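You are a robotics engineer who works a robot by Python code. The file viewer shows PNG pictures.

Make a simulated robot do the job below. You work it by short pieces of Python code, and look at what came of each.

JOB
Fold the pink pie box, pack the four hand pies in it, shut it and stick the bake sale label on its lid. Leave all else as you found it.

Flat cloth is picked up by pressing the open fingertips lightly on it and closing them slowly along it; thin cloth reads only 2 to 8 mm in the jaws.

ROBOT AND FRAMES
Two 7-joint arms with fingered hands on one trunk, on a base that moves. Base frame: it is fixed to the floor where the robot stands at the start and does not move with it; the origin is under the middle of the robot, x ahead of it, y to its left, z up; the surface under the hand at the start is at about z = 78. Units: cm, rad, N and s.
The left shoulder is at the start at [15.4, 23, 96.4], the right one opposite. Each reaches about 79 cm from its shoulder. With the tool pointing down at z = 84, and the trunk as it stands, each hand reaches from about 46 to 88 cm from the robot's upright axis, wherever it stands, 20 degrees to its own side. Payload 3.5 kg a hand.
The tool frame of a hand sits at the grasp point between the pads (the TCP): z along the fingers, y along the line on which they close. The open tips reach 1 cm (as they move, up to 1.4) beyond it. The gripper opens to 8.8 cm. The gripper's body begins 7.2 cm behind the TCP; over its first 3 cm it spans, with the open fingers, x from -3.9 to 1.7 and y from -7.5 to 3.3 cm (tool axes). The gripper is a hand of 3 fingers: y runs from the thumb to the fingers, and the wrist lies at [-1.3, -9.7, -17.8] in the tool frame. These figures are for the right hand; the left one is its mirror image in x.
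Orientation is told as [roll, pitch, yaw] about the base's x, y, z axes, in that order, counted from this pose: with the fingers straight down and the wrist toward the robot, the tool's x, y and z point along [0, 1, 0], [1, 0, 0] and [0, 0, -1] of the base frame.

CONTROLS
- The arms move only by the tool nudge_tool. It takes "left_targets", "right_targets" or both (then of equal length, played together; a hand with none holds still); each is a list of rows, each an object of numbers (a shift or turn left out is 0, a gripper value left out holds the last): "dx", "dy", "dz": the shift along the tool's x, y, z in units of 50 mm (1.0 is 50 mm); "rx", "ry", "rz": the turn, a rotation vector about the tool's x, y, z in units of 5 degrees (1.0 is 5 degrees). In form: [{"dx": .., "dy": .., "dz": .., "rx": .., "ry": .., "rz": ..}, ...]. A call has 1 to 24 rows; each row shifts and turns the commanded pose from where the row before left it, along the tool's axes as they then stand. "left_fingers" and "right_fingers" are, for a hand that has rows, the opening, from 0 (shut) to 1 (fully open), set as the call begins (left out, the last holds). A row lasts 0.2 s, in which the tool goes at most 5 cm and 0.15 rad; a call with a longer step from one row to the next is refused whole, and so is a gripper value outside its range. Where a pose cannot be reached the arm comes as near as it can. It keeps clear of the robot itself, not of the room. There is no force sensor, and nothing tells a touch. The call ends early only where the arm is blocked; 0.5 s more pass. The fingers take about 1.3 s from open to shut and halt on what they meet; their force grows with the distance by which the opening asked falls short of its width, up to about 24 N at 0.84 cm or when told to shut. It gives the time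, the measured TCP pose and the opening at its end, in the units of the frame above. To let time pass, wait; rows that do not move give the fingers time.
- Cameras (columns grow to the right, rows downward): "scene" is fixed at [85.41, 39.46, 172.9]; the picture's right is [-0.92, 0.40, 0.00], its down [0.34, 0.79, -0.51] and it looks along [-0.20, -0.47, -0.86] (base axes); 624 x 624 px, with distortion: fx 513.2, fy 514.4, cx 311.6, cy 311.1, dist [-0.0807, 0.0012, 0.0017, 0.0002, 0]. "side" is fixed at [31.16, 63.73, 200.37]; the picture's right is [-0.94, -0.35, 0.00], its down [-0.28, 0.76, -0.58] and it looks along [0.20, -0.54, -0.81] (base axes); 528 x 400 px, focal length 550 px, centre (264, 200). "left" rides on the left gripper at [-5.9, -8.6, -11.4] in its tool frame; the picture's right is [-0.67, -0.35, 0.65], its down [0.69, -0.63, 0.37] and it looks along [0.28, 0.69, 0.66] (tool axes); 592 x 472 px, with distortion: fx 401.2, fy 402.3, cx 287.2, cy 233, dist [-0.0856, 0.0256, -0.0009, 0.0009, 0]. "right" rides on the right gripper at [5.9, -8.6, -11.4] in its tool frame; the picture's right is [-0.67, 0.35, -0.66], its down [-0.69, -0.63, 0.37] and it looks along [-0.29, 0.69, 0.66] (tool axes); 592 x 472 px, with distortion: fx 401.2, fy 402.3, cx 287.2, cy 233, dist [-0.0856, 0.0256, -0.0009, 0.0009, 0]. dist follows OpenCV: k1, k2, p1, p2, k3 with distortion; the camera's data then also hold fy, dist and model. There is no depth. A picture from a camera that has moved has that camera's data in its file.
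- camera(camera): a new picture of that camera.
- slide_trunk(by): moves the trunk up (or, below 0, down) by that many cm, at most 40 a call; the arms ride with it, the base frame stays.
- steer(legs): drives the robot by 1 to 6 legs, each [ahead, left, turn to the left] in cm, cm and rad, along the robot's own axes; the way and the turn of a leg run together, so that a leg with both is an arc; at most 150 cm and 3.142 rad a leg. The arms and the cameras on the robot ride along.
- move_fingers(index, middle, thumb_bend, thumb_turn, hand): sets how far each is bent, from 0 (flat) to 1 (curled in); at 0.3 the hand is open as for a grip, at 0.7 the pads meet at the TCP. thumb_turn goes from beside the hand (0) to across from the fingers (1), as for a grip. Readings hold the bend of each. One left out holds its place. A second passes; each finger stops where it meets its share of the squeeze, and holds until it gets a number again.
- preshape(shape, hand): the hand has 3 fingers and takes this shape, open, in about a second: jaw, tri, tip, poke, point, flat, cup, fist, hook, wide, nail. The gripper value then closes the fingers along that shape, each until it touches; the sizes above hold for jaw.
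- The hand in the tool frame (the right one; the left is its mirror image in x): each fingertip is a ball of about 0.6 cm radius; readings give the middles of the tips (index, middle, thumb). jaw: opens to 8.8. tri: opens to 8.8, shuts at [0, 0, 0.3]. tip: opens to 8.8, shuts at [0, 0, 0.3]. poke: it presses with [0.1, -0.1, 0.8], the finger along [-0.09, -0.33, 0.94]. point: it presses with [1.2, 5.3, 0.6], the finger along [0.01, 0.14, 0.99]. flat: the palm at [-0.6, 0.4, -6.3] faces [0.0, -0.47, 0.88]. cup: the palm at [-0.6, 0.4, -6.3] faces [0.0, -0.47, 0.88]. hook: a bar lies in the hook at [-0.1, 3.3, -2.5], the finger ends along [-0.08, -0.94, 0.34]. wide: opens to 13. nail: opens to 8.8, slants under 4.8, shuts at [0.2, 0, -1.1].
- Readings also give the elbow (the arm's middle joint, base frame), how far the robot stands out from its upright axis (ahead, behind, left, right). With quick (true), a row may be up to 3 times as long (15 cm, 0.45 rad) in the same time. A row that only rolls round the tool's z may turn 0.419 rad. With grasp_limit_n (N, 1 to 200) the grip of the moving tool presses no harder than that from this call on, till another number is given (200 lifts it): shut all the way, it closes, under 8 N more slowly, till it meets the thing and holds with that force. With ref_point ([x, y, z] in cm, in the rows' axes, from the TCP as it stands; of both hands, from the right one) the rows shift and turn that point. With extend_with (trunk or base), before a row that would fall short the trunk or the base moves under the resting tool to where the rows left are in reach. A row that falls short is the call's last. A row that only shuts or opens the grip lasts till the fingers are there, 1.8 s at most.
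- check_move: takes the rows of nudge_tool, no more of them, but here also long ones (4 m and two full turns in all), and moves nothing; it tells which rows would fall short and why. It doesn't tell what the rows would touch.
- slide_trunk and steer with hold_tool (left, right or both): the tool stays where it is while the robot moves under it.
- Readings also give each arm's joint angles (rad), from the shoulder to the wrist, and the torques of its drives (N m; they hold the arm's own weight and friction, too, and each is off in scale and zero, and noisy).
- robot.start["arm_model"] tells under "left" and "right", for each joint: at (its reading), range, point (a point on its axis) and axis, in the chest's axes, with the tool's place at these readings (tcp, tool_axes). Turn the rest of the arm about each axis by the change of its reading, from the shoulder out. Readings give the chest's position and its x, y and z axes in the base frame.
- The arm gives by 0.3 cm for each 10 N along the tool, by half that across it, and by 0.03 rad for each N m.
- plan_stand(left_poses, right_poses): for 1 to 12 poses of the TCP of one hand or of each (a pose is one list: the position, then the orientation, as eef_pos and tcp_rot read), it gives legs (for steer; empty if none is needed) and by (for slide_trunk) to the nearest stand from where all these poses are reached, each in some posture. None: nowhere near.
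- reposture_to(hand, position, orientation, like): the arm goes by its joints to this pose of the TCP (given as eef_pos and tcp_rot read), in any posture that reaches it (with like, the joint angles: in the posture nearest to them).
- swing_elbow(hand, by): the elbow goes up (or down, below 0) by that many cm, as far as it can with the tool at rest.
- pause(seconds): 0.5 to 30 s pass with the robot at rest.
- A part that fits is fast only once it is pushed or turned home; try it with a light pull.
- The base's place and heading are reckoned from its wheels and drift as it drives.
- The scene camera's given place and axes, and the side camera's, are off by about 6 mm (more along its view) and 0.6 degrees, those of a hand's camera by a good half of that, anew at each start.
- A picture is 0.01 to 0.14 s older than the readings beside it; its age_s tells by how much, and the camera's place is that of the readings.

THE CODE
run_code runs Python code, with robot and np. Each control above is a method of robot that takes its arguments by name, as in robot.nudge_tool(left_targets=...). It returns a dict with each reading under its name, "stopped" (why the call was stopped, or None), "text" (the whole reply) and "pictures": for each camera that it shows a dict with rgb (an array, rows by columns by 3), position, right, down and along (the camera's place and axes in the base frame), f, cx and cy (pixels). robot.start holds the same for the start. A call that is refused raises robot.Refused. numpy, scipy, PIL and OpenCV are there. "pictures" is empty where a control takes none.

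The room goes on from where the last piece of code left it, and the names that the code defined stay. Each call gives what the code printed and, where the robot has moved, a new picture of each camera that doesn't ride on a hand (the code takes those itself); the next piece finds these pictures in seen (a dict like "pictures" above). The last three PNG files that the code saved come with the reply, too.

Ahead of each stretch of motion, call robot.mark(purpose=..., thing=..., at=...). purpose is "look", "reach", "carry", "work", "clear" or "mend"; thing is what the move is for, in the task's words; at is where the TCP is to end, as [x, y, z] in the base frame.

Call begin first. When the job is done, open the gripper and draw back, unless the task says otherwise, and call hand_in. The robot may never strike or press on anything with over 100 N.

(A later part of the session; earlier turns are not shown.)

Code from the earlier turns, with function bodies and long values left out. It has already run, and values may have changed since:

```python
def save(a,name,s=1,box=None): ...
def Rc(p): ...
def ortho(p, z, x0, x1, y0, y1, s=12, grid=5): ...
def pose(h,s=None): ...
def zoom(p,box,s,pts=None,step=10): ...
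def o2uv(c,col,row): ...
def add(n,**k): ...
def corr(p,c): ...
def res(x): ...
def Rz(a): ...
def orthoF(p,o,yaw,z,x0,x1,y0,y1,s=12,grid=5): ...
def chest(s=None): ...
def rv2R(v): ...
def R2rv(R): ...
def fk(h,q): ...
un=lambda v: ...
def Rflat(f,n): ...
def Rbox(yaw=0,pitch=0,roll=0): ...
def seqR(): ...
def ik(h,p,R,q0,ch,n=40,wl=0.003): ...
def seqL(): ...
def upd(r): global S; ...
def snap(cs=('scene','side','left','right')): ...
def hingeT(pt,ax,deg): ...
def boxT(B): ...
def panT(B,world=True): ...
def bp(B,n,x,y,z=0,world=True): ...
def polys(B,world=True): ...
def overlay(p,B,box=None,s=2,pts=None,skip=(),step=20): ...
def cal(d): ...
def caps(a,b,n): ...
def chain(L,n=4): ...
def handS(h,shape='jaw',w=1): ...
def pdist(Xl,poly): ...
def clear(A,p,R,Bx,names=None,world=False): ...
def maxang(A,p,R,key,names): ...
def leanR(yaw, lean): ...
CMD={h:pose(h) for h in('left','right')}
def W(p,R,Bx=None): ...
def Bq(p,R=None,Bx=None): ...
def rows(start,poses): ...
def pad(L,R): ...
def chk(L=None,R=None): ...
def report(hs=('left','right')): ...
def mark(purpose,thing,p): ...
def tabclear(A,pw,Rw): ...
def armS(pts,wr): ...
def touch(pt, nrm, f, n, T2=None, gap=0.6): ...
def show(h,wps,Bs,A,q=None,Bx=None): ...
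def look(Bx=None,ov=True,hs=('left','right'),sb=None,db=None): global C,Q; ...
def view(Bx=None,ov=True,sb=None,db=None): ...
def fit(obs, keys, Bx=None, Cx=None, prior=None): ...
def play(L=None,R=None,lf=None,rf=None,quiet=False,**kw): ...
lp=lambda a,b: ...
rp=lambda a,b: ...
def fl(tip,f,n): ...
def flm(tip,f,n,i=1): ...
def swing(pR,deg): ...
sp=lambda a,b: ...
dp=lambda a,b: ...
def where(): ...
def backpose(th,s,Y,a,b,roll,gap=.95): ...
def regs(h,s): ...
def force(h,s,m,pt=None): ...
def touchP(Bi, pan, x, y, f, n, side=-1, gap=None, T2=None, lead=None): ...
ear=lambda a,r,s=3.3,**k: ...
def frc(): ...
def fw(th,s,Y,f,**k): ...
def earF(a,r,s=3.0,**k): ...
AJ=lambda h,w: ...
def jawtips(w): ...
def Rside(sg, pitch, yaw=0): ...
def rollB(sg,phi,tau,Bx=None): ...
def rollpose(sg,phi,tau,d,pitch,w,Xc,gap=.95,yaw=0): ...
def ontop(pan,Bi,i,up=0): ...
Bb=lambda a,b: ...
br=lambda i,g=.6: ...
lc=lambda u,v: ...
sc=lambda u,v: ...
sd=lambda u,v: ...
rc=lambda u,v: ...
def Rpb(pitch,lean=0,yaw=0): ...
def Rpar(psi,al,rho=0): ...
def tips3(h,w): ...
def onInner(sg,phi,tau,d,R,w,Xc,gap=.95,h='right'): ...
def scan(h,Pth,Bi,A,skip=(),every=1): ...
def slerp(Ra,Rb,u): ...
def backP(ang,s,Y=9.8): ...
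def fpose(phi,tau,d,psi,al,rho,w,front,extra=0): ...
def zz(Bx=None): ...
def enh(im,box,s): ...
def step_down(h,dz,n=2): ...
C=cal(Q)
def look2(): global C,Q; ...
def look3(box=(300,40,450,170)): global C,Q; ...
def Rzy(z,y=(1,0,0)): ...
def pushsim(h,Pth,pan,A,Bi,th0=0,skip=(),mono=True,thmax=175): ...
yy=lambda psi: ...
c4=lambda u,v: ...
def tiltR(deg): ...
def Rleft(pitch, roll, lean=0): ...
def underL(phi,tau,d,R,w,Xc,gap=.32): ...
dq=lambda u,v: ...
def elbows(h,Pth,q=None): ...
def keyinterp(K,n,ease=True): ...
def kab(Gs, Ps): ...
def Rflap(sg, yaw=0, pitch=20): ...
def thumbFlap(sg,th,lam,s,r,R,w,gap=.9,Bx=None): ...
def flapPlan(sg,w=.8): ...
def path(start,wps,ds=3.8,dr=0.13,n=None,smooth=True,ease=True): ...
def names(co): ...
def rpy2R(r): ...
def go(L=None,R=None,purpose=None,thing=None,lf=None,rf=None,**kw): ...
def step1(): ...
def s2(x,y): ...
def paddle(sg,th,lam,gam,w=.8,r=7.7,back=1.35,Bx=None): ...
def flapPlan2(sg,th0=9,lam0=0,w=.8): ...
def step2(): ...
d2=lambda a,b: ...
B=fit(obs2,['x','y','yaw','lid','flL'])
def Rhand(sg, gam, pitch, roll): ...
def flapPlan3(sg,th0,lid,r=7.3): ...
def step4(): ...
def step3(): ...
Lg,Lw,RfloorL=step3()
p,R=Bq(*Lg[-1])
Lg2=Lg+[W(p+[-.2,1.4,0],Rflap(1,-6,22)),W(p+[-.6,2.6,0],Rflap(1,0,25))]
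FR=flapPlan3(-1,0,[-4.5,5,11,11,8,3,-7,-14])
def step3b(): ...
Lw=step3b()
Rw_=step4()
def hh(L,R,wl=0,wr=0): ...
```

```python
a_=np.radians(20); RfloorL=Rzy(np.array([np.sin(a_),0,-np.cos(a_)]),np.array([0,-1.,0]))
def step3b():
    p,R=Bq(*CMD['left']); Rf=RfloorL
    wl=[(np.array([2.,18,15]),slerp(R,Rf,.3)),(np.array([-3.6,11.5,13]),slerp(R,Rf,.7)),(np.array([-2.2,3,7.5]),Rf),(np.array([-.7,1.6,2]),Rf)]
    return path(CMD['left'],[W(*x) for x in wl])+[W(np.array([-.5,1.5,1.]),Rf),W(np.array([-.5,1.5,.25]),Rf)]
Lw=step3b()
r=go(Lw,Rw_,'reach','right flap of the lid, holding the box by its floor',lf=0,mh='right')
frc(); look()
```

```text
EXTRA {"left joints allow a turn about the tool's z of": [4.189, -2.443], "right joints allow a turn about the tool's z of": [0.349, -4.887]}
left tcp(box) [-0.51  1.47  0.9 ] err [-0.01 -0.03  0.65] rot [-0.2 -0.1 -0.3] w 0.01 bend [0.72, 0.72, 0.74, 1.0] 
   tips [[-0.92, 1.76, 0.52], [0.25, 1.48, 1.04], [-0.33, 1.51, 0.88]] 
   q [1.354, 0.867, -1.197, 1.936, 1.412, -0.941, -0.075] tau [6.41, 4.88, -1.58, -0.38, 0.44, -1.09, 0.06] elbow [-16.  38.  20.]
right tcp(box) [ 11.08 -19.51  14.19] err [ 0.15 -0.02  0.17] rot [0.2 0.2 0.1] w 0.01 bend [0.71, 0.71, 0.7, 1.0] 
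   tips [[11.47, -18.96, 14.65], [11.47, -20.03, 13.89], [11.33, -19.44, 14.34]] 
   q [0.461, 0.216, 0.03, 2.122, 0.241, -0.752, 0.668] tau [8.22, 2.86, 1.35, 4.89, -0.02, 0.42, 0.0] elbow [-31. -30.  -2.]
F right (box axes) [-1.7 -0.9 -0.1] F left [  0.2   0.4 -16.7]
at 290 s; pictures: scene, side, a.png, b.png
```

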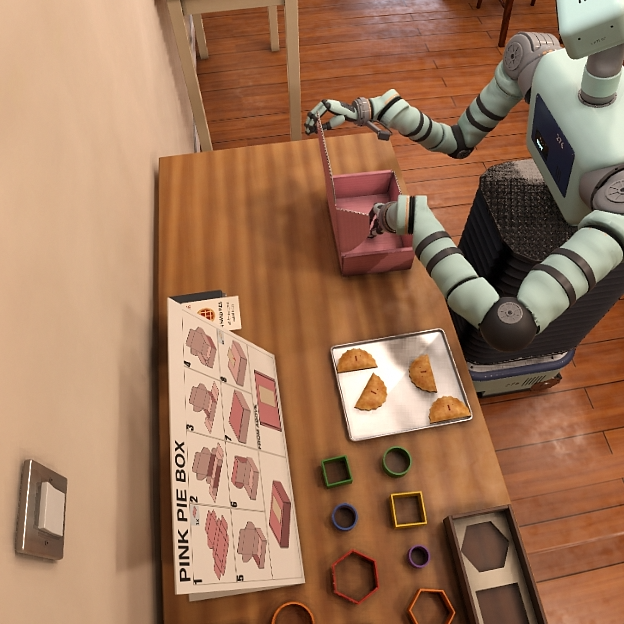

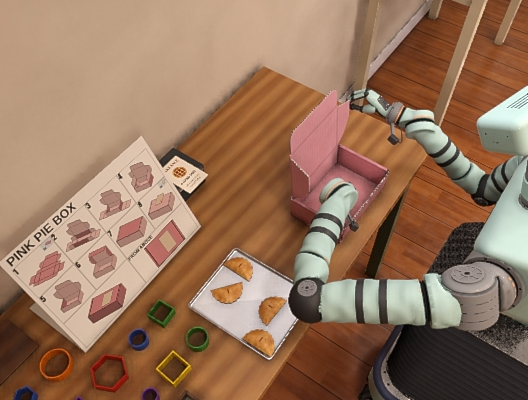

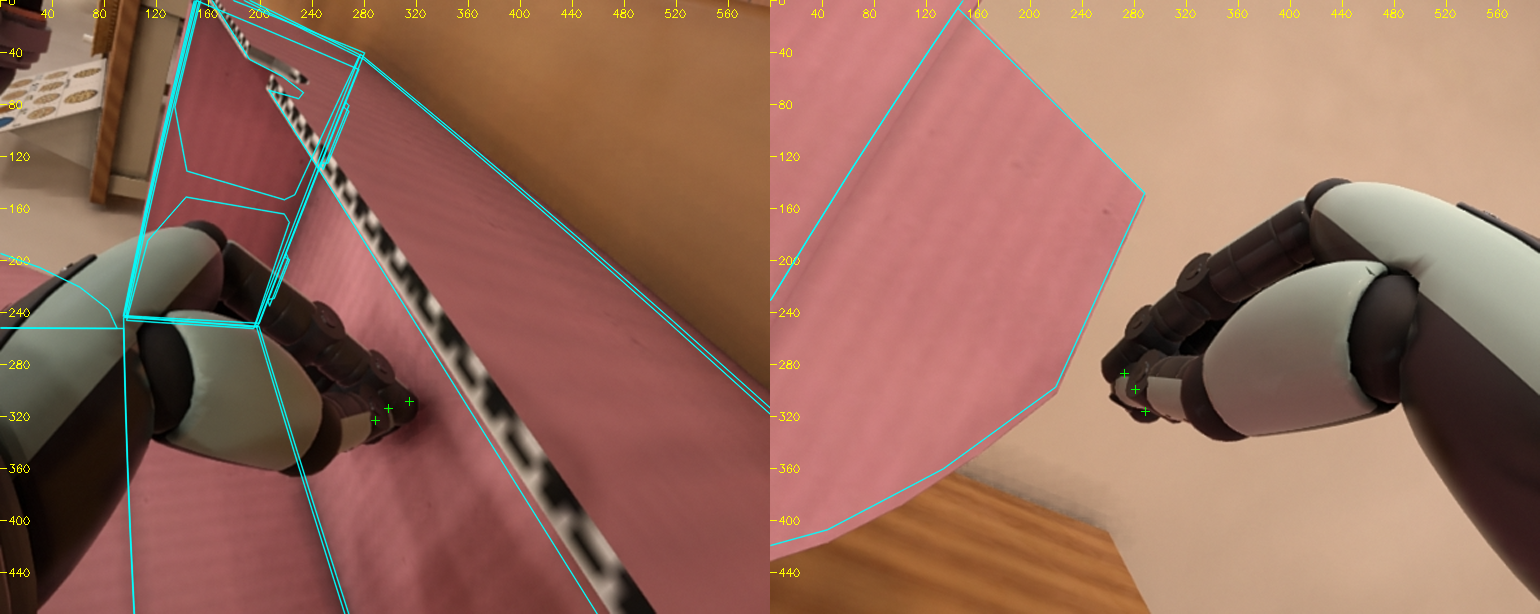

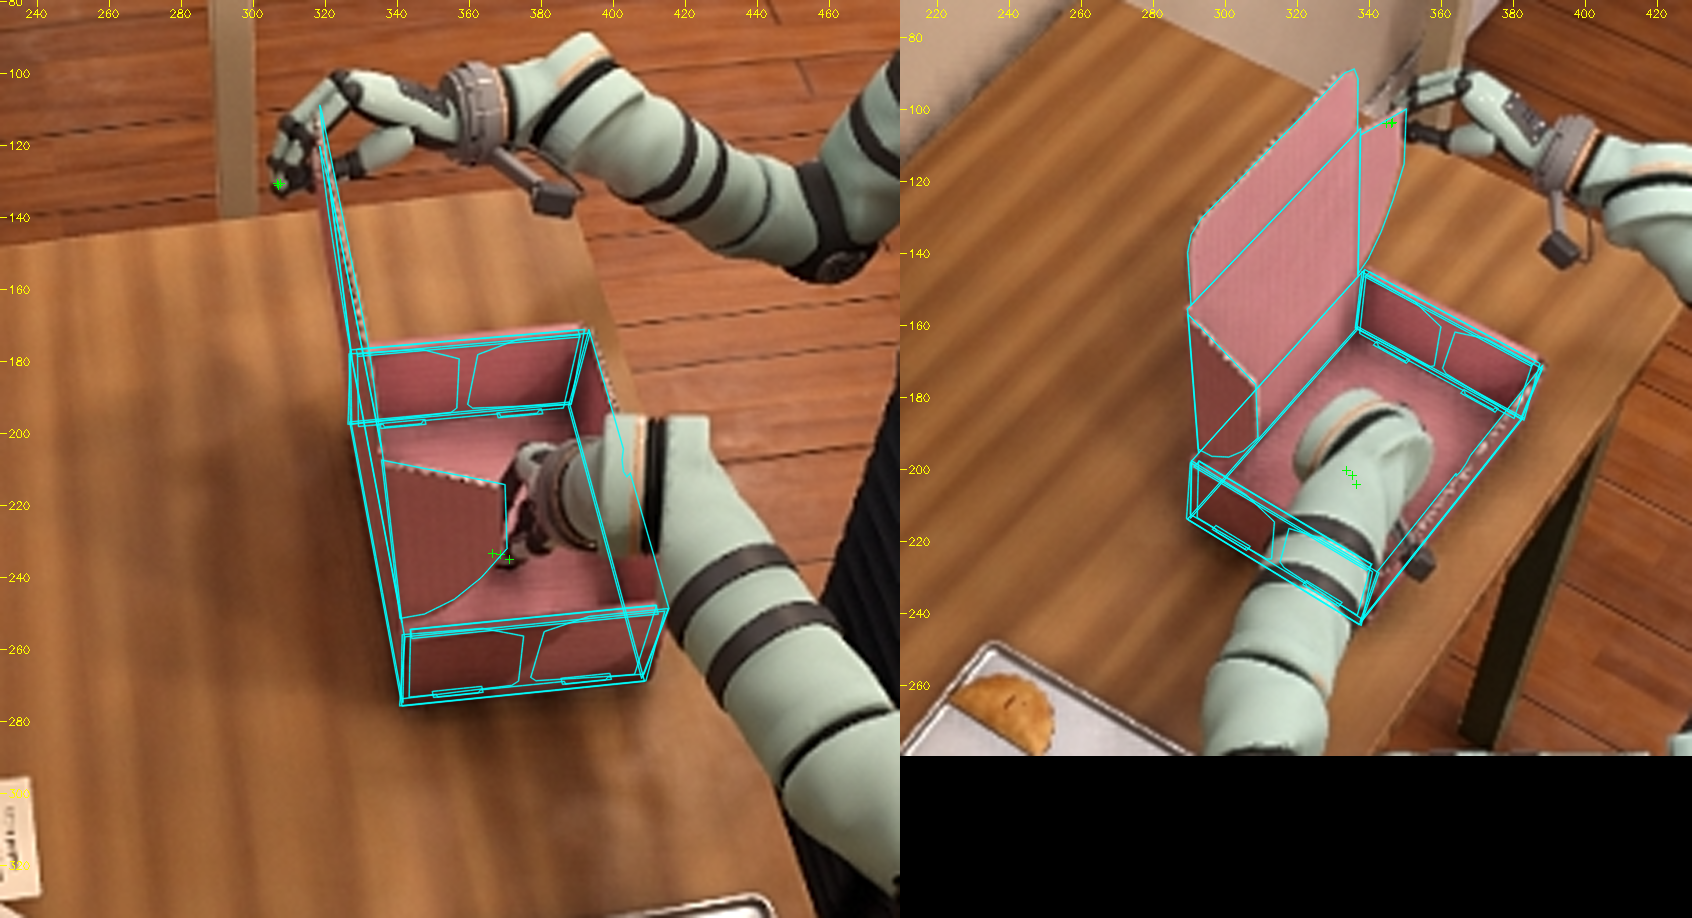

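```python
Rf_=[W(f[0][0]+[-.1,0,-.1],f[0][1]) for f in FR]
Lp=[(CMD['left'][0]+[0,0,-.15],CMD['left'][1])]
r=go(Lp,Rf_[:7],'work','right flap of the lid',mh='right')
frc(); look(FR[6][1])
```

```text
EXTRA {"left joints allow a turn about the tool's z of": [3.142, -2.269], "right joints allow a turn about the tool's z of": [0.349, -1.745]}
left tcp(box) [-0.52  1.44  0.88] err [-0.02 -0.06  0.78] rot [-0.2 -0.1 -0.3] w 0.01 bend [0.73, 0.72, 0.74, 1.0] 
   tips [[-0.96, 1.8, 0.59], [0.24, 1.45, 1.02], [-0.34, 1.48, 0.86]] 
   q [1.353, 0.867, -1.197, 1.934, 1.41, -0.939, -0.075] tau [4.83, 4.88, -3.56, -0.19, 0.69, -1.27, 0.11] elbow [-16.  38.  20.]
right tcp(box) [  2.54 -13.98  13.8 ] err [ 0.09 -0.19  0.41] rot [-0.2  0.1 -0.1] w 0.01 bend [0.71, 0.71, 0.7, 1.0] 
   tips [[2.97, -13.42, 14.2], [2.91, -14.52, 13.5], [2.78, -13.92, 13.95]] 
   q [0.291, 0.19, -0.257, 2.381, -0.15, -0.909, 0.984] tau [5.8, 0.98, 0.42, 4.83, 0.16, 0.51, -0.04] elbow [-37. -29.  -3.]
F right (box axes) [-2.7  0.5 -0.6] F left [ -0.8   0.1 -20.3]
at 292 s; pictures: scene, side, a.png, b.png
```

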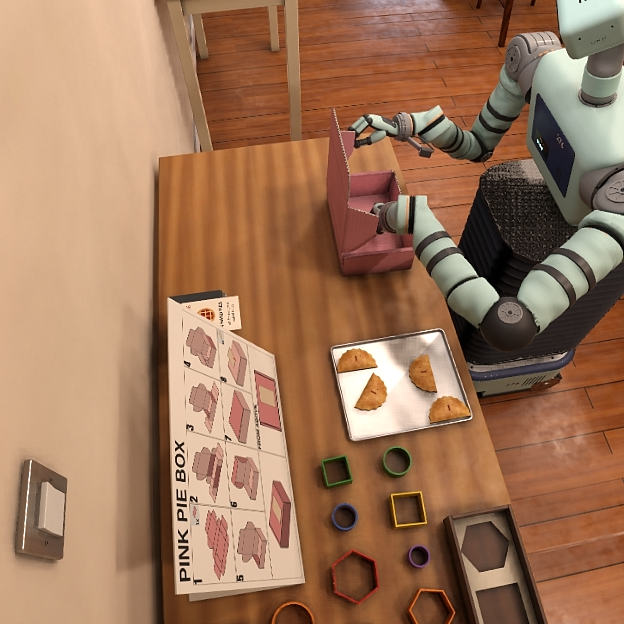

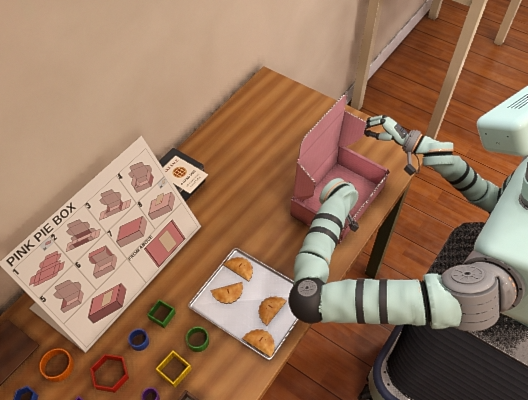

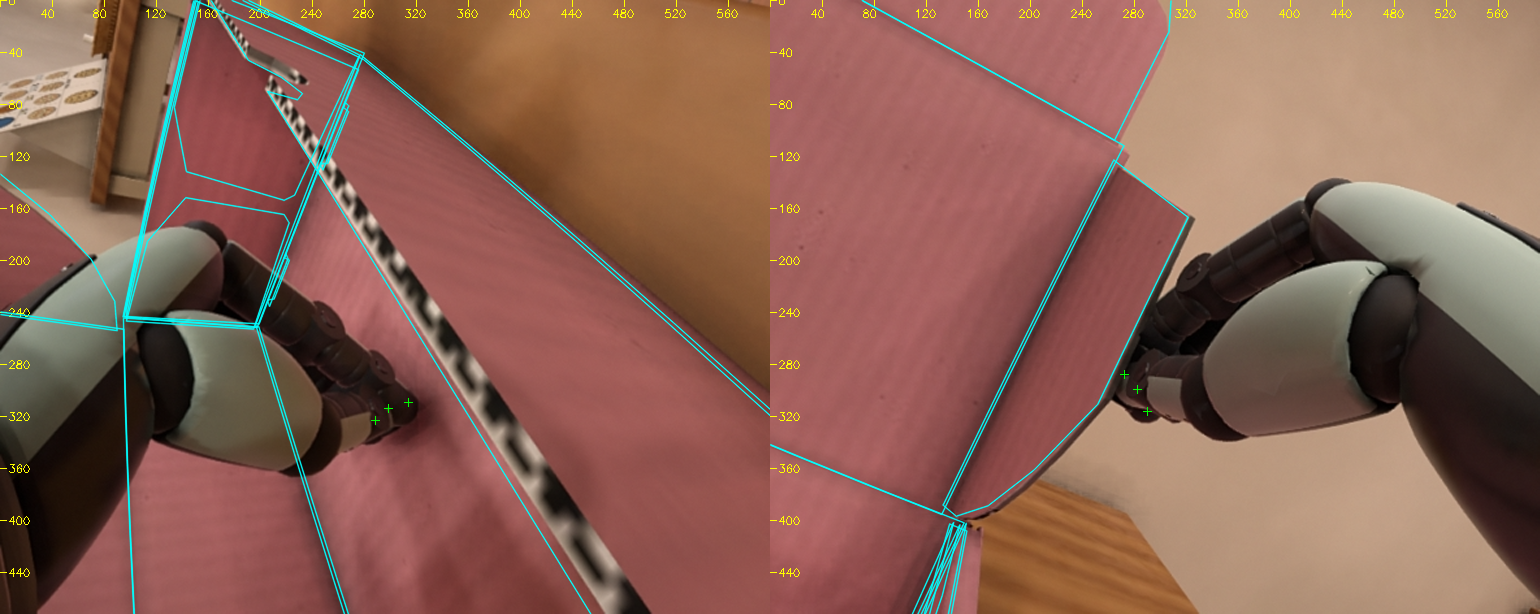

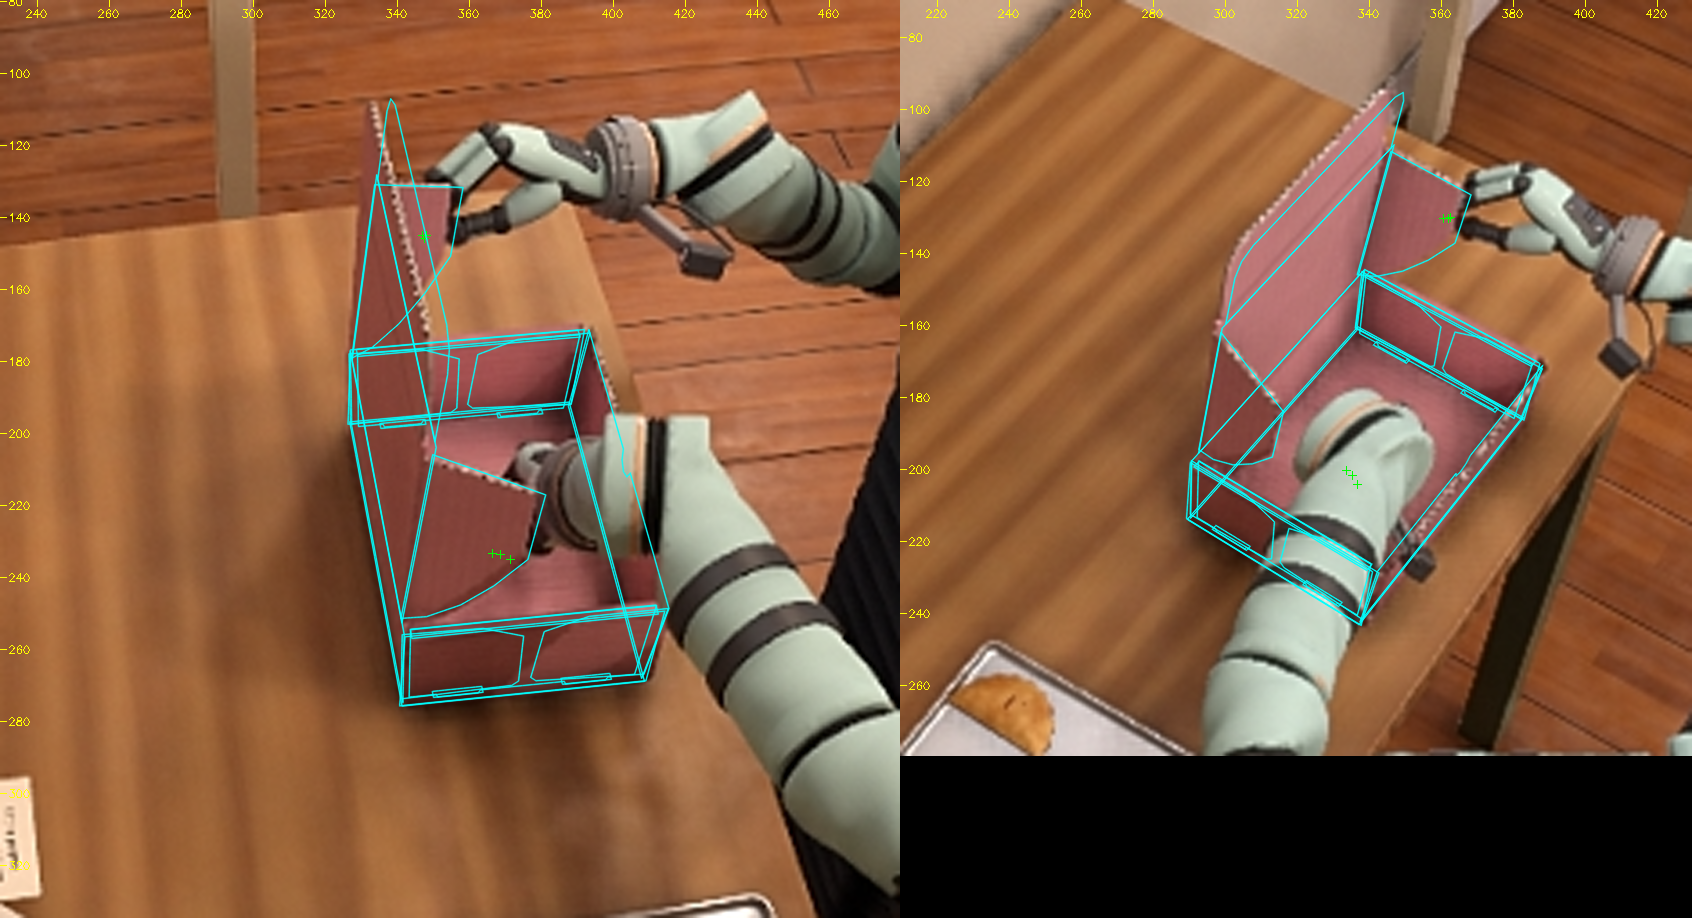

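```python
Rf2=[W(f[0][0]+[.35,.1,-.1],f[0][1]) for f in FR[7:]]
r=go(None,Rf2,'work','right flap of the lid',mh='right')
look(FR[-1][1])
```

```text
EXTRA {"right joints allow a turn about the tool's z of": [0.349, -2.618]}
left tcp(box) [-0.53  1.46  0.89] err [-0.03 -0.04  0.79] rot [-0.2 -0.1 -0.3] w 0.01 bend [0.72, 0.72, 0.74, 1.0] 
   tips [[-0.97, 1.82, 0.6], [0.23, 1.47, 1.03], [-0.34, 1.5, 0.87]] 
   q [1.353, 0.867, -1.197, 1.936, 1.408, -0.941, -0.073] tau [4.42, 4.39, -3.52, -0.42, 0.65, -1.26, 0.07] elbow [-16.  38.  20.]
right tcp(box) [ 6.52 -8.03 14.66] err [-0.15 -0.11  0.33] rot [ 0.1 -0.1  0.2] w 0.01 bend [0.71, 0.71, 0.7, 1.0] 
   tips [[6.96, -7.57, 14.98], [6.81, -8.62, 14.36], [6.77, -8.01, 14.81]] 
   q [0.538, 0.133, -0.464, 2.161, -0.48, -1.171, 1.353] tau [8.72, -0.15, 1.62, 4.07, -0.25, 0.39, -0.01] elbow [-30. -26.  -2.]
at 294 s; pictures: scene, side, a.png, b.png
```

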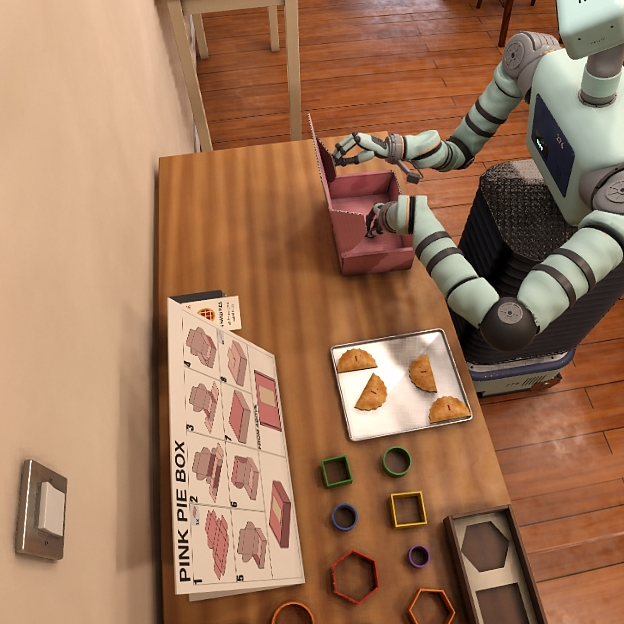

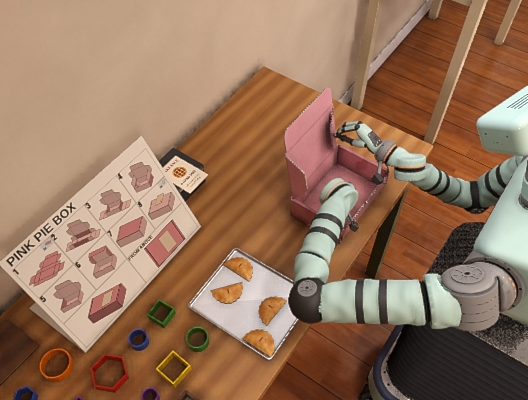

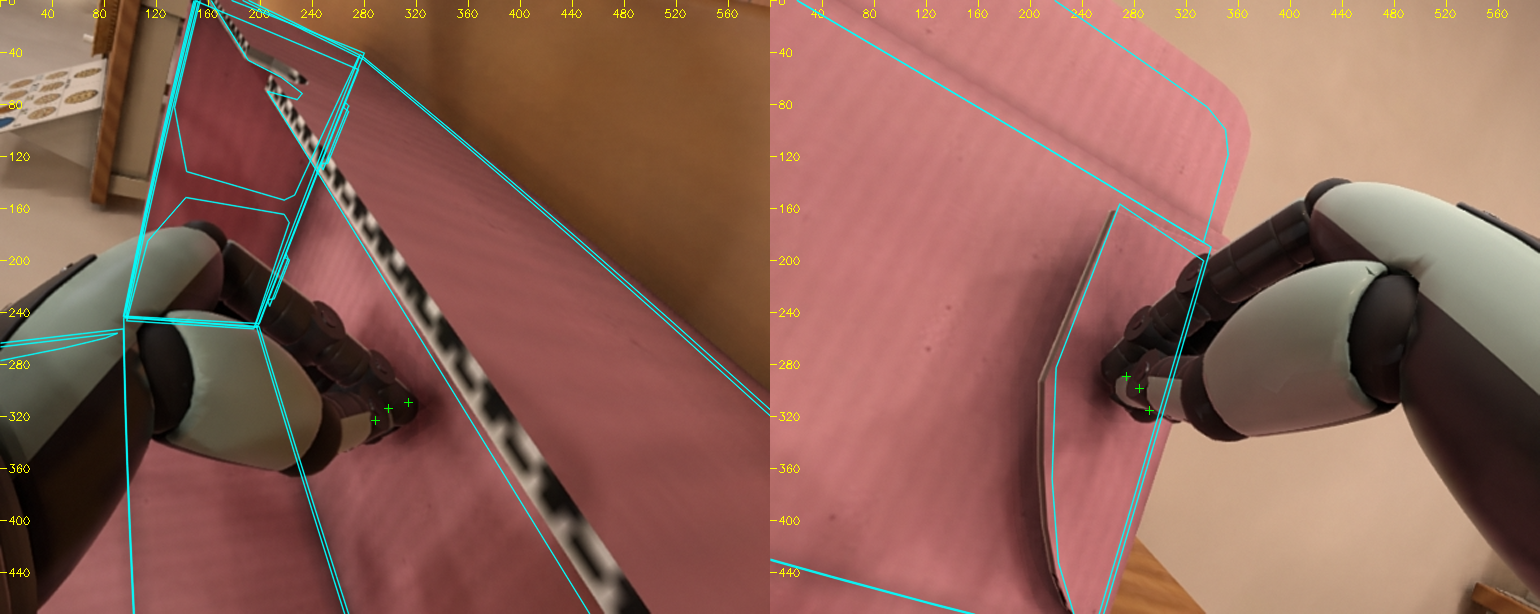

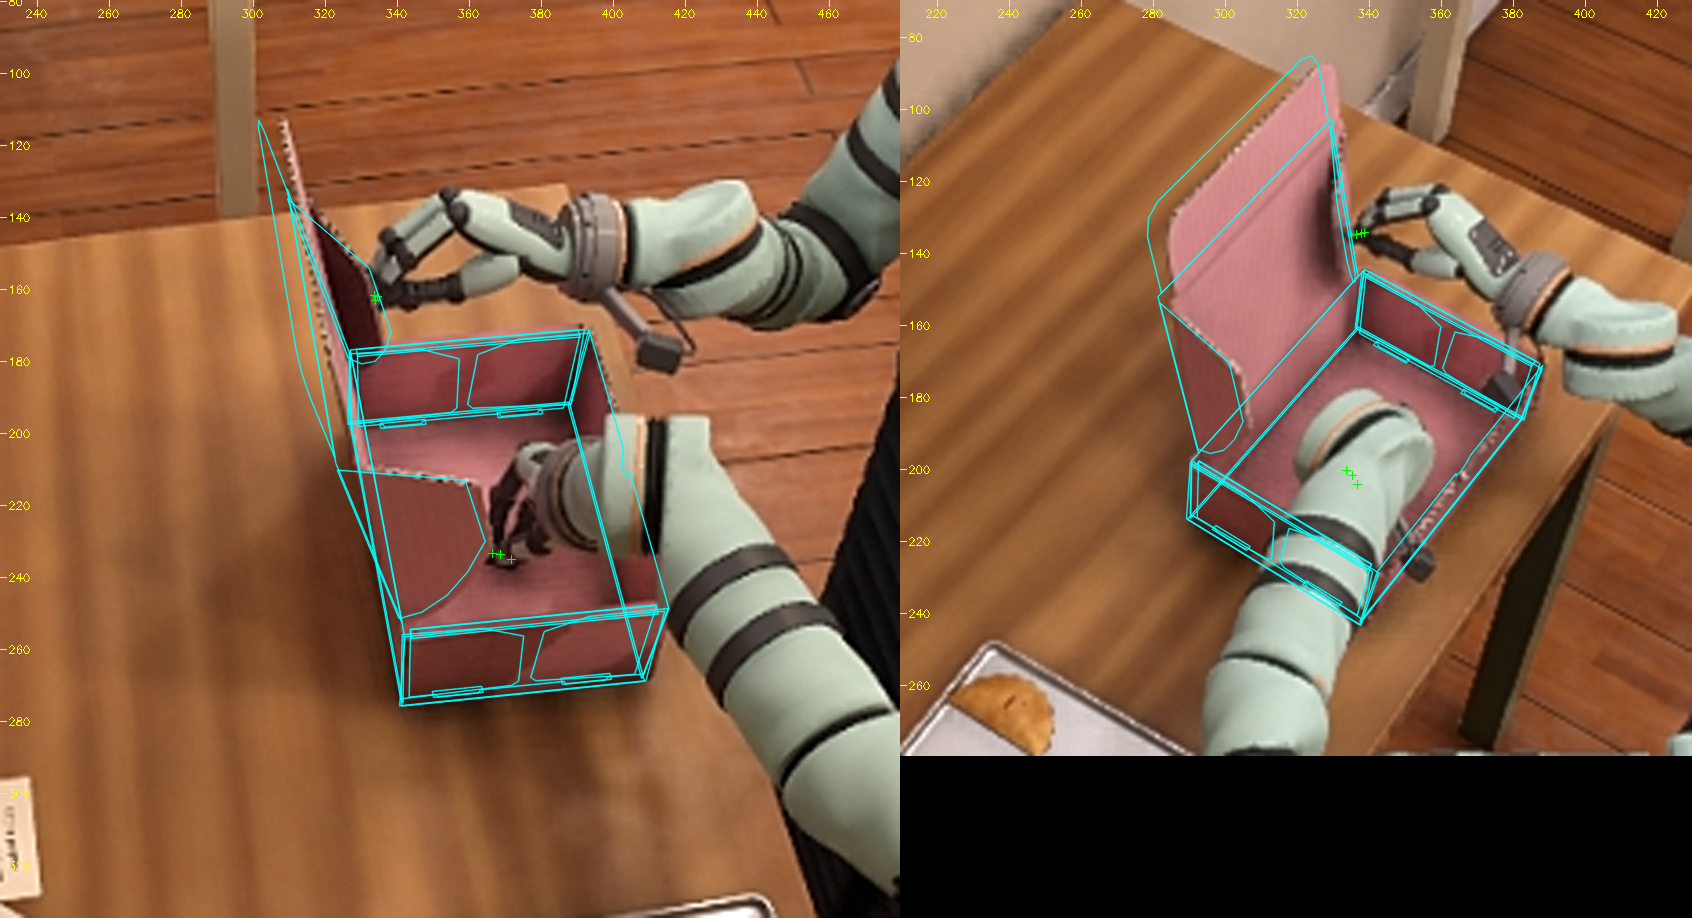

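```python
def backR():
    o=[]; t=tips3('right',0)[0]; A=AJ('right',0)
    for th,ld in [(141,-9),(131,-8),(119,-7),(106,-6),(94,-5),(83,-5),(73,-5),(62,-5)]:
        Bi={**B,'flR':th,'lid':ld}; R=Rhand(-1,np.interp(th,[62,150],[55,80]),30,np.interp(th,[62,150],[35,20]))[0]; T=panT(Bi,False)['flR']
        p=(T@[14.7+7.8,-(10.65+3.9+.35*np.radians(150-th)),-2,1])[:3]-R@t
        for _ in range(4): p=p+T[:3,2]*(clear(A,p,R,Bi,['flR'])['flR'][0]-.15)
        o.append(W(p,R))
    return o
Rb=backR(); print([Bq(x[0]).round(1).tolist() for x in Rb])
r=go(None,Rb,'clear','right flap of the lid',mh='right')
B.update(lid=-4.5,flR=79); look()
save(np.hstack([ortho(C['scene'],78.9,38,70,-5,25,s=24),ortho(C['side'],78.9,38,70,-5,25,s=24)]),'c.png')
```

```text
[[5.7, -8.5, 14.7], [5.2, -9.1, 14.8], [4.6, -9.8, 14.8], [4.3, -10.7, 14.8], [4.1, -11.6, 14.7], [4.2, -12.4, 14.7], [4.5, -13.4, 14.6], [5.2, -14.4, 14.6]]
EXTRA {"right joints allow a turn about the tool's z of": [0.873, -4.887]}
left tcp(box) [-0.53  1.45  0.89] err [-0.03 -0.05  0.79] rot [-0.1 -0.1 -0.3] w 0.01 bend [0.73, 0.72, 0.74, 1.0] 
   tips [[-0.96, 1.81, 0.6], [0.23, 1.46, 1.03], [-0.34, 1.49, 0.87]] 
   q [1.354, 0.867, -1.197, 1.937, 1.41, -0.941, -0.073] tau [4.86, 4.39, -3.14, -0.5, 0.55, -1.22, 0.09] elbow [-16.  38.  20.]
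right tcp(box) [  5.09 -14.35  14.71] err [-0.07  0.09  0.15] rot [ 0.1 -0.3  0.1] w 0.01 bend [0.71, 0.71, 0.7, 1.0] 
   tips [[5.41, -13.85, 15.1], [5.51, -14.75, 14.28], [5.34, -14.28, 14.85]] 
   q [0.424, 0.508, -0.229, 2.313, 0.133, -0.925, 1.361] tau [7.29, 3.97, 3.1, 3.96, -0.14, 0.37, -0.06] elbow [-32. -38.   0.]
at 297 s; pictures: scene, side, a.png, b.png, c.png
```

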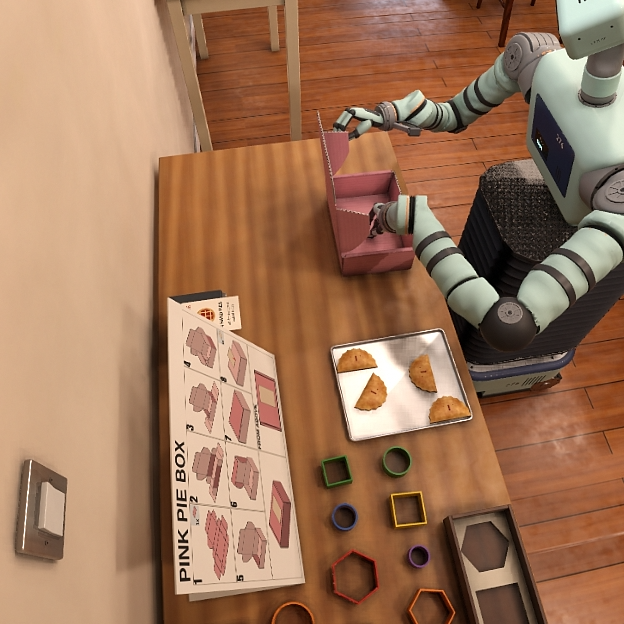

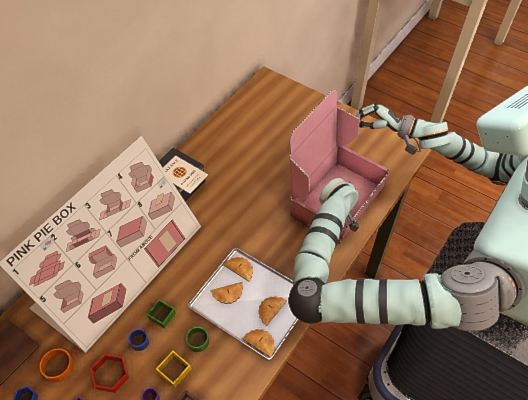

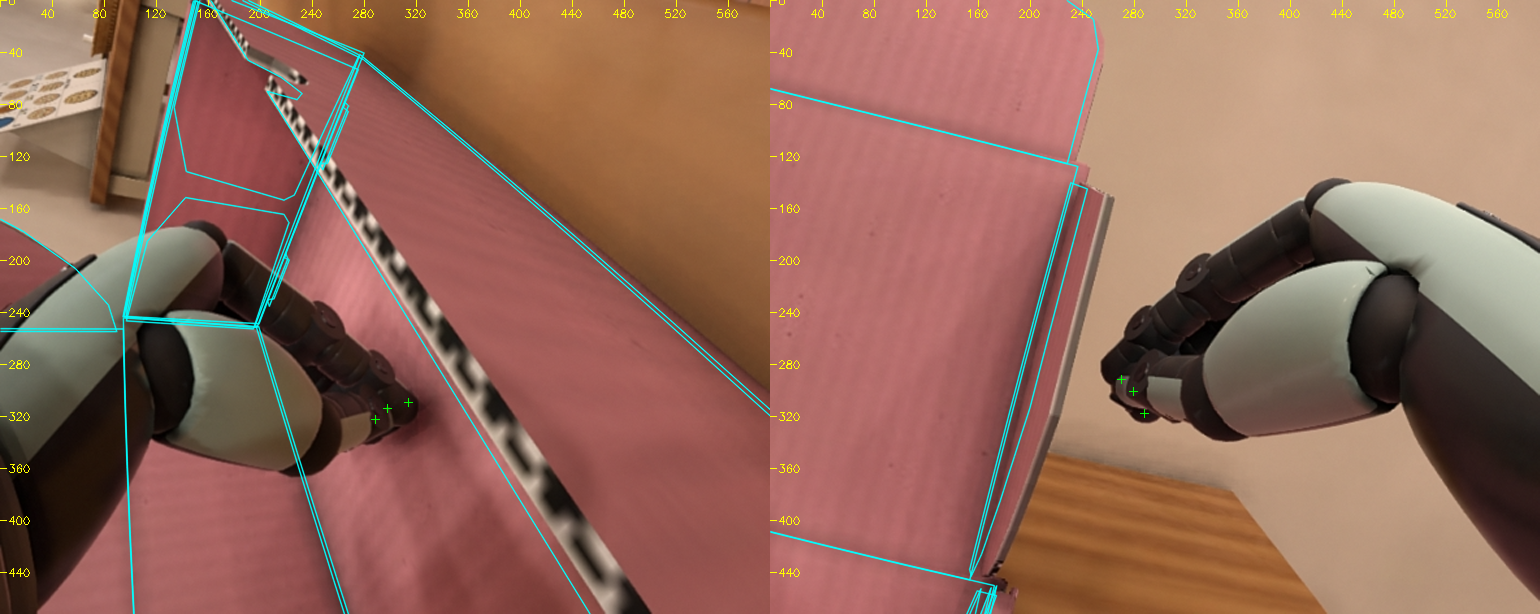

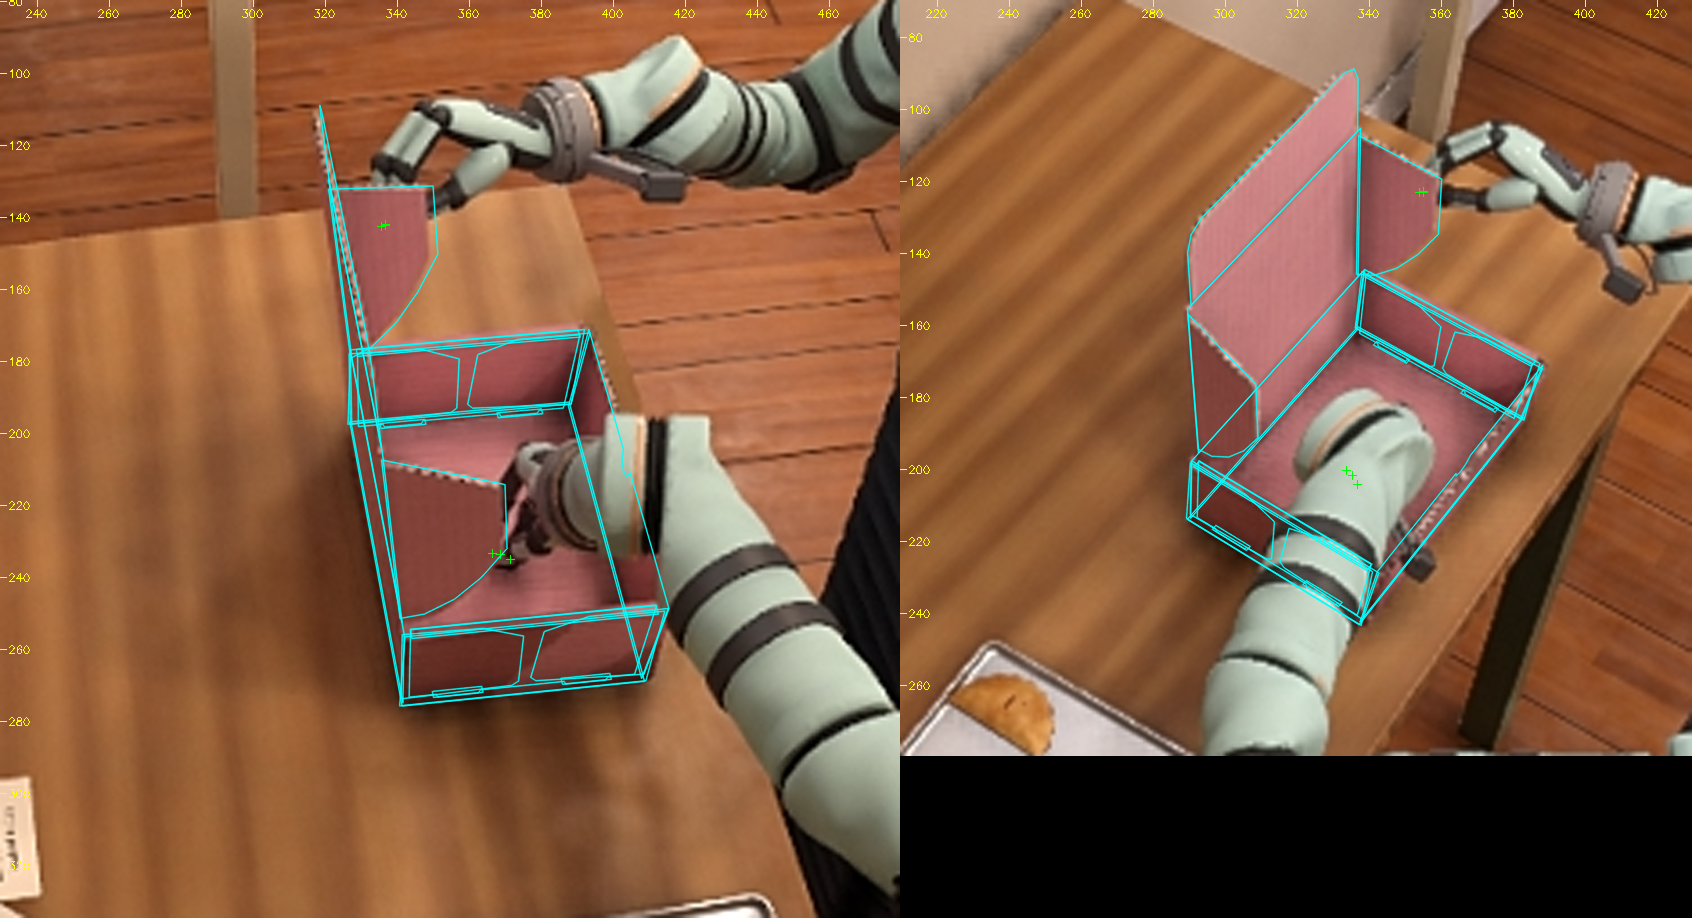

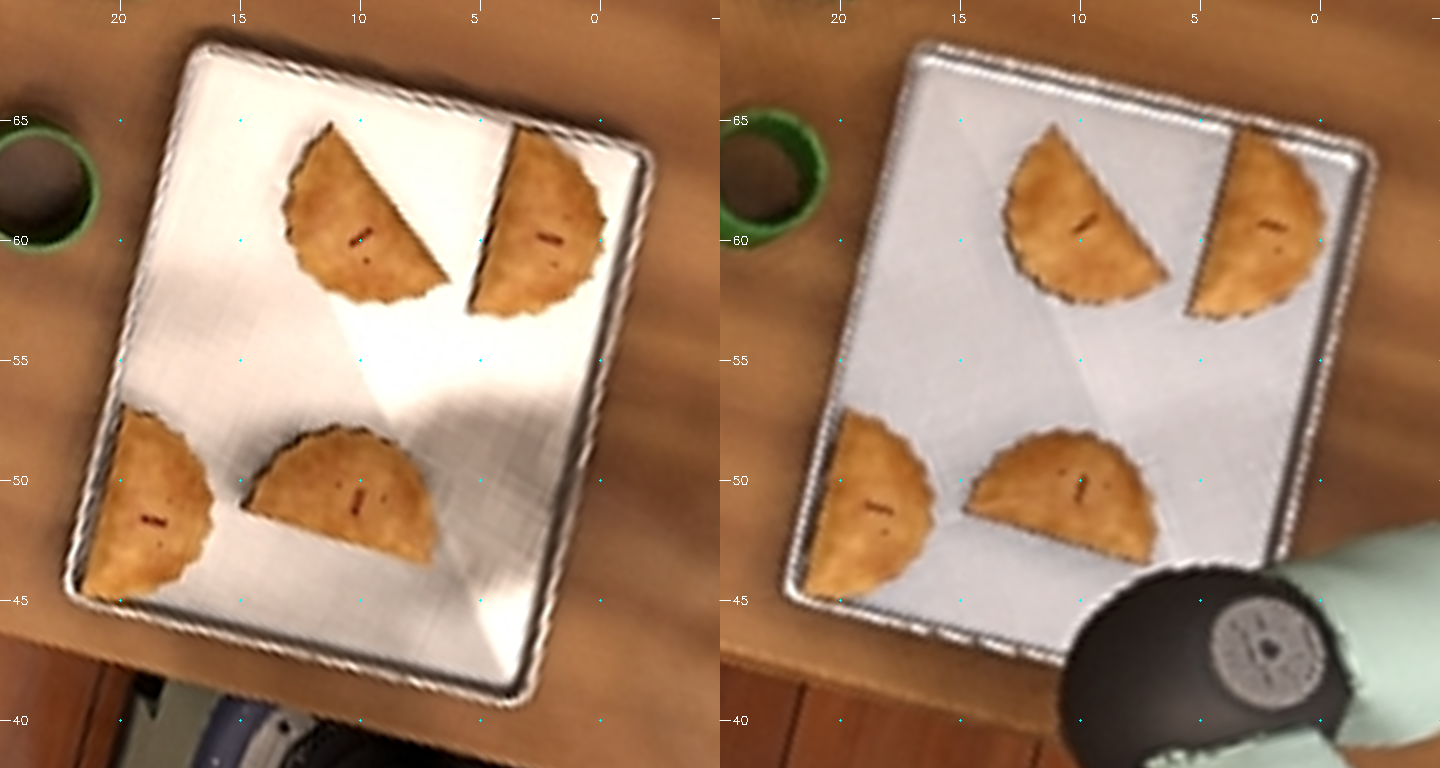

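```python
B.update(flR=76,lid=-5)
o2w=lambda u,v:np.array([70-v/24,25-u/24])
PIE={}
def setpie(k,a,b,arc_sign=1):
    a,b=np.array(a,float),np.array(b,float); d=un(b-a); n=np.array([-d[1],d[0]])*arc_sign; PIE[k]=dict(a=a,b=b,n=n,c=(a+b)/2+n*2.2); print(k,PIE[k]['c'].round(2),n.round(2),np.linalg.norm(b-a).round(2))
setpie(3,o2w(242,508),o2w(431,565)); setpie(2,o2w(451,282),o2w(332,123)); setpie(1,o2w(517,127),o2w(469,314)); setpie(4,o2w(124,406),o2w(83,596))
def Rdown(ydir,lean=0):
    y=un(np.r_[ydir[:2],0]); a=np.radians(lean); z=y*np.sin(a)-np.array([0,0,np.cos(a)]); return Rzy(z,y*np.cos(a)+np.array([0,0,np.sin(a)]))
def step5():
    p,R=Bq(*pose('left')); G=Rdown(PIE[3]['n']); Rg=Bq(np.zeros(3),G)[1]
    wl=[W(p+[-1,.3,6],R),W(np.array([-4.5,6,11.5]),slerp(R,Rg,.3)),W(np.array([-5,19,12]),slerp(R,Rg,.7)),(np.r_[PIE[3]['c']+[-.5,-1.5],87],G),(np.r_[PIE[3]['c'],83.5],G)]
    L=path(pose('left'),wl)
    p,R=Bq(*CMD['right']); Rs=Rflap(-1,12,25); t=tips3('right',.8)[2]; ps=np.array([8.75,-6.5,4.2])-Rs@t
    wr=[(np.array([8,-17.5,13.5]),slerp(R,Rs,.35)),(np.array([13,-16.5,10]),slerp(R,Rs,.8)),(ps+[1.2,-3.5,1.6],Rs),(ps,Rs)]
    return L,path(CMD['right'],[W(*x) for x in wr])
L_,R_=step5()
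scan('left',L_,B,AJ('left',.75),every=2); scan('right',R_,B,AJ('right',.8)); print(hh(L_,R_)); print(elbows('right',R_))
r=chk(L_,R_)
```

```text
3 [49.75 10.34] [ 0.96 -0.29] 8.23
2 [60.24 10.45] [-0.6  0.8] 8.28
1 [60.27  2.33] [-0.25 -0.97] 8.04
4 [48.66 18.54] [-0.21 -0.98] 8.1
0 [-0.8  1.5  3.1] [('base', (2.13, 11)), ('front', (3.66, 1))] tab 2.36 ik 0.0 [ 1.4  0.9 -1.2  2.   1.5 -1.  -0.1]
2 [-2.3  2.4  8.7] [('sL', (4.41, 35)), ('iL', (4.41, 35))] tab 8.03 ik 0.0 [ 1.5  1.  -1.1  2.1  1.5 -1.1  0.2]
4 [-4.   4.8 11.1] [('sL', (3.94, 35)), ('iL', (3.94, 35))] tab 10.43 ik 0.0 [ 1.5  1.1 -1.1  2.2  1.4 -1.2  0.6]
6 [-4.9  8.4 11.7] [('sL', (3.58, 35)), ('oL', (3.59, 35))] tab 10.92 ik 0.0 [ 1.5  1.2 -1.1  2.3  1.4 -1.3  0.9]
8 [-5.  13.6 11.9] [('flL', (3.12, 18)), ('sL', (4.2, 11))] tab 11.13 ik 0.0 [ 1.4  1.3 -1.   2.4  1.4 -1.3  1.1]
10 [-5.  19.8 12. ] [('flL', (6.18, 5)), ('oL', (6.97, 11))] tab 11.24 ik 0.0 [ 1.3  1.5 -0.9  2.4  1.4 -1.3  1.3]
12 [-4.8 27.2 11.2] [('flL', (13.06, 3)), ('oL', (13.83, 11))] tab 10.54 ik 0.0 [ 1.1  1.7 -0.8  2.4  1.4 -1.1  1.2]
14 [-4.5 34.3  9.2] [('flL', (20.77, 2)), ('oL', (21.14, 7))] tab 8.6 ik 0.0 [ 1.   1.9 -0.9  2.3  1.4 -0.9  1.2]
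16 [-4.4 37.1  5. ] [('oL', (20.71, 43)), ('sL', (20.83, 43))] tab 4.38 ik 0.0 [ 0.9  1.8 -0.9  2.2  1.2 -0.8  1.2]
0 [  5.6 -15.3  14.5] [('flR', (1.86, 35)), ('lid', (4.37, 11))] tab 11.25 ik 0.0 [ 0.4  0.6 -0.2  2.3  0.3 -0.9  1.4]
1 [  6.6 -16.6  14.2] [('flR', (3.1, 35)), ('oR', (5.41, 35))] tab 11.26 ik 0.0 [ 0.5  0.7 -0.2  2.2  0.5 -0.8  1.4]
2 [  7.5 -17.4  13.8] [('flR', (4.06, 35)), ('oR', (5.99, 35))] tab 11.17 ik 0.0 [ 0.5  0.8 -0.2  2.1  0.7 -0.8  1.4]
3 [  8.3 -17.5  13.3] [('flR', (4.46, 35)), ('oR', (6.1, 35))] tab 11.02 ik 0.0 [ 0.6  0.9 -0.2  2.1  0.9 -0.7  1.3]
4 [  9.4 -17.3  12.7] [('flR', (4.73, 35)), ('oR', (5.94, 35))] tab 10.7 ik 0.0 [ 0.6  1.  -0.3  2.   1.1 -0.6  1.2]
5 [ 10.7 -17.1  11.8] [('flR', (4.98, 35)), ('oR', (5.62, 35))] tab 10.21 ik 0.0 [ 0.7  1.  -0.4  1.8  1.4 -0.6  1. ]
6 [ 12.1 -16.8  10.8] [('oR', (5.21, 35)), ('flR', (5.22, 35))] tab 9.56 ik 0.0 [ 0.8  1.  -0.4  1.7  1.7 -0.7  0.8]
7 [ 13.4 -16.1   9.5] [('oR', (4.68, 35)), ('back', (4.81, 35))] tab 8.61 ik 0.0 [ 0.8  0.9 -0.4  1.5  1.9 -0.8  0.6]
8 [ 14.2 -13.3   7.8] [('oR', (2.48, 35)), ('back', (2.52, 35))] tab 6.8 ik 0.0 [ 0.9  0.8 -0.4  1.4  2.  -0.9  0.6]
9 [ 14.2 -10.2   6.3] [('back', (1.59, 35)), ('eBR', (1.68, 35))] tab 5.07 ik 0.0 [ 0.9  0.7 -0.4  1.3  2.  -0.9  0.6]
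10 [13.4 -7.2  4.9] [('back', (0.79, 35)), ('lid', (1.55, 30))] tab 3.54 ik 0.0 [ 0.9  0.6 -0.4  1.3  1.9 -0.9  0.6]
11 [12.8 -5.8  4.3] [('back', (0.29, 35)), ('lid', (1.37, 29))] tab 2.97 ik 0.0 [ 0.9  0.6 -0.4  1.3  1.9 -0.9  0.6]
[14.2, 15.3, 17.1, 19.1, 21.2, 23.4, 25.9, 28.5, 29.3, 29.6, 29.8, 31.6, 34.6, 37.7, 40.8, 42.6, 42.9]
[(80.2, 83.8), (82.8, 85.9), (85.5, 88.0), (88.1, 90.0), (90.7, 91.8), (91.8, 92.5), (90.9, 91.5), (90.0, 90.4), (89.1, 89.1), (88.3, 87.9), (87.2, 86.7), (86.7, 86.1)]
every row is in reach
left fingertips at the last pose, as now bent (base frame): [[49.4, 10.2, 83.4], [50.0, 11.4, 83.3], [49.8, 10.8, 83.4]]
right fingertips at the last pose, as now bent (base frame): [[54.5, -35.3, 83.4], [54.1, -35.8, 82.3], [54.2, -35.7, 83.0]]
at 297 s; pictures: scene, side
```

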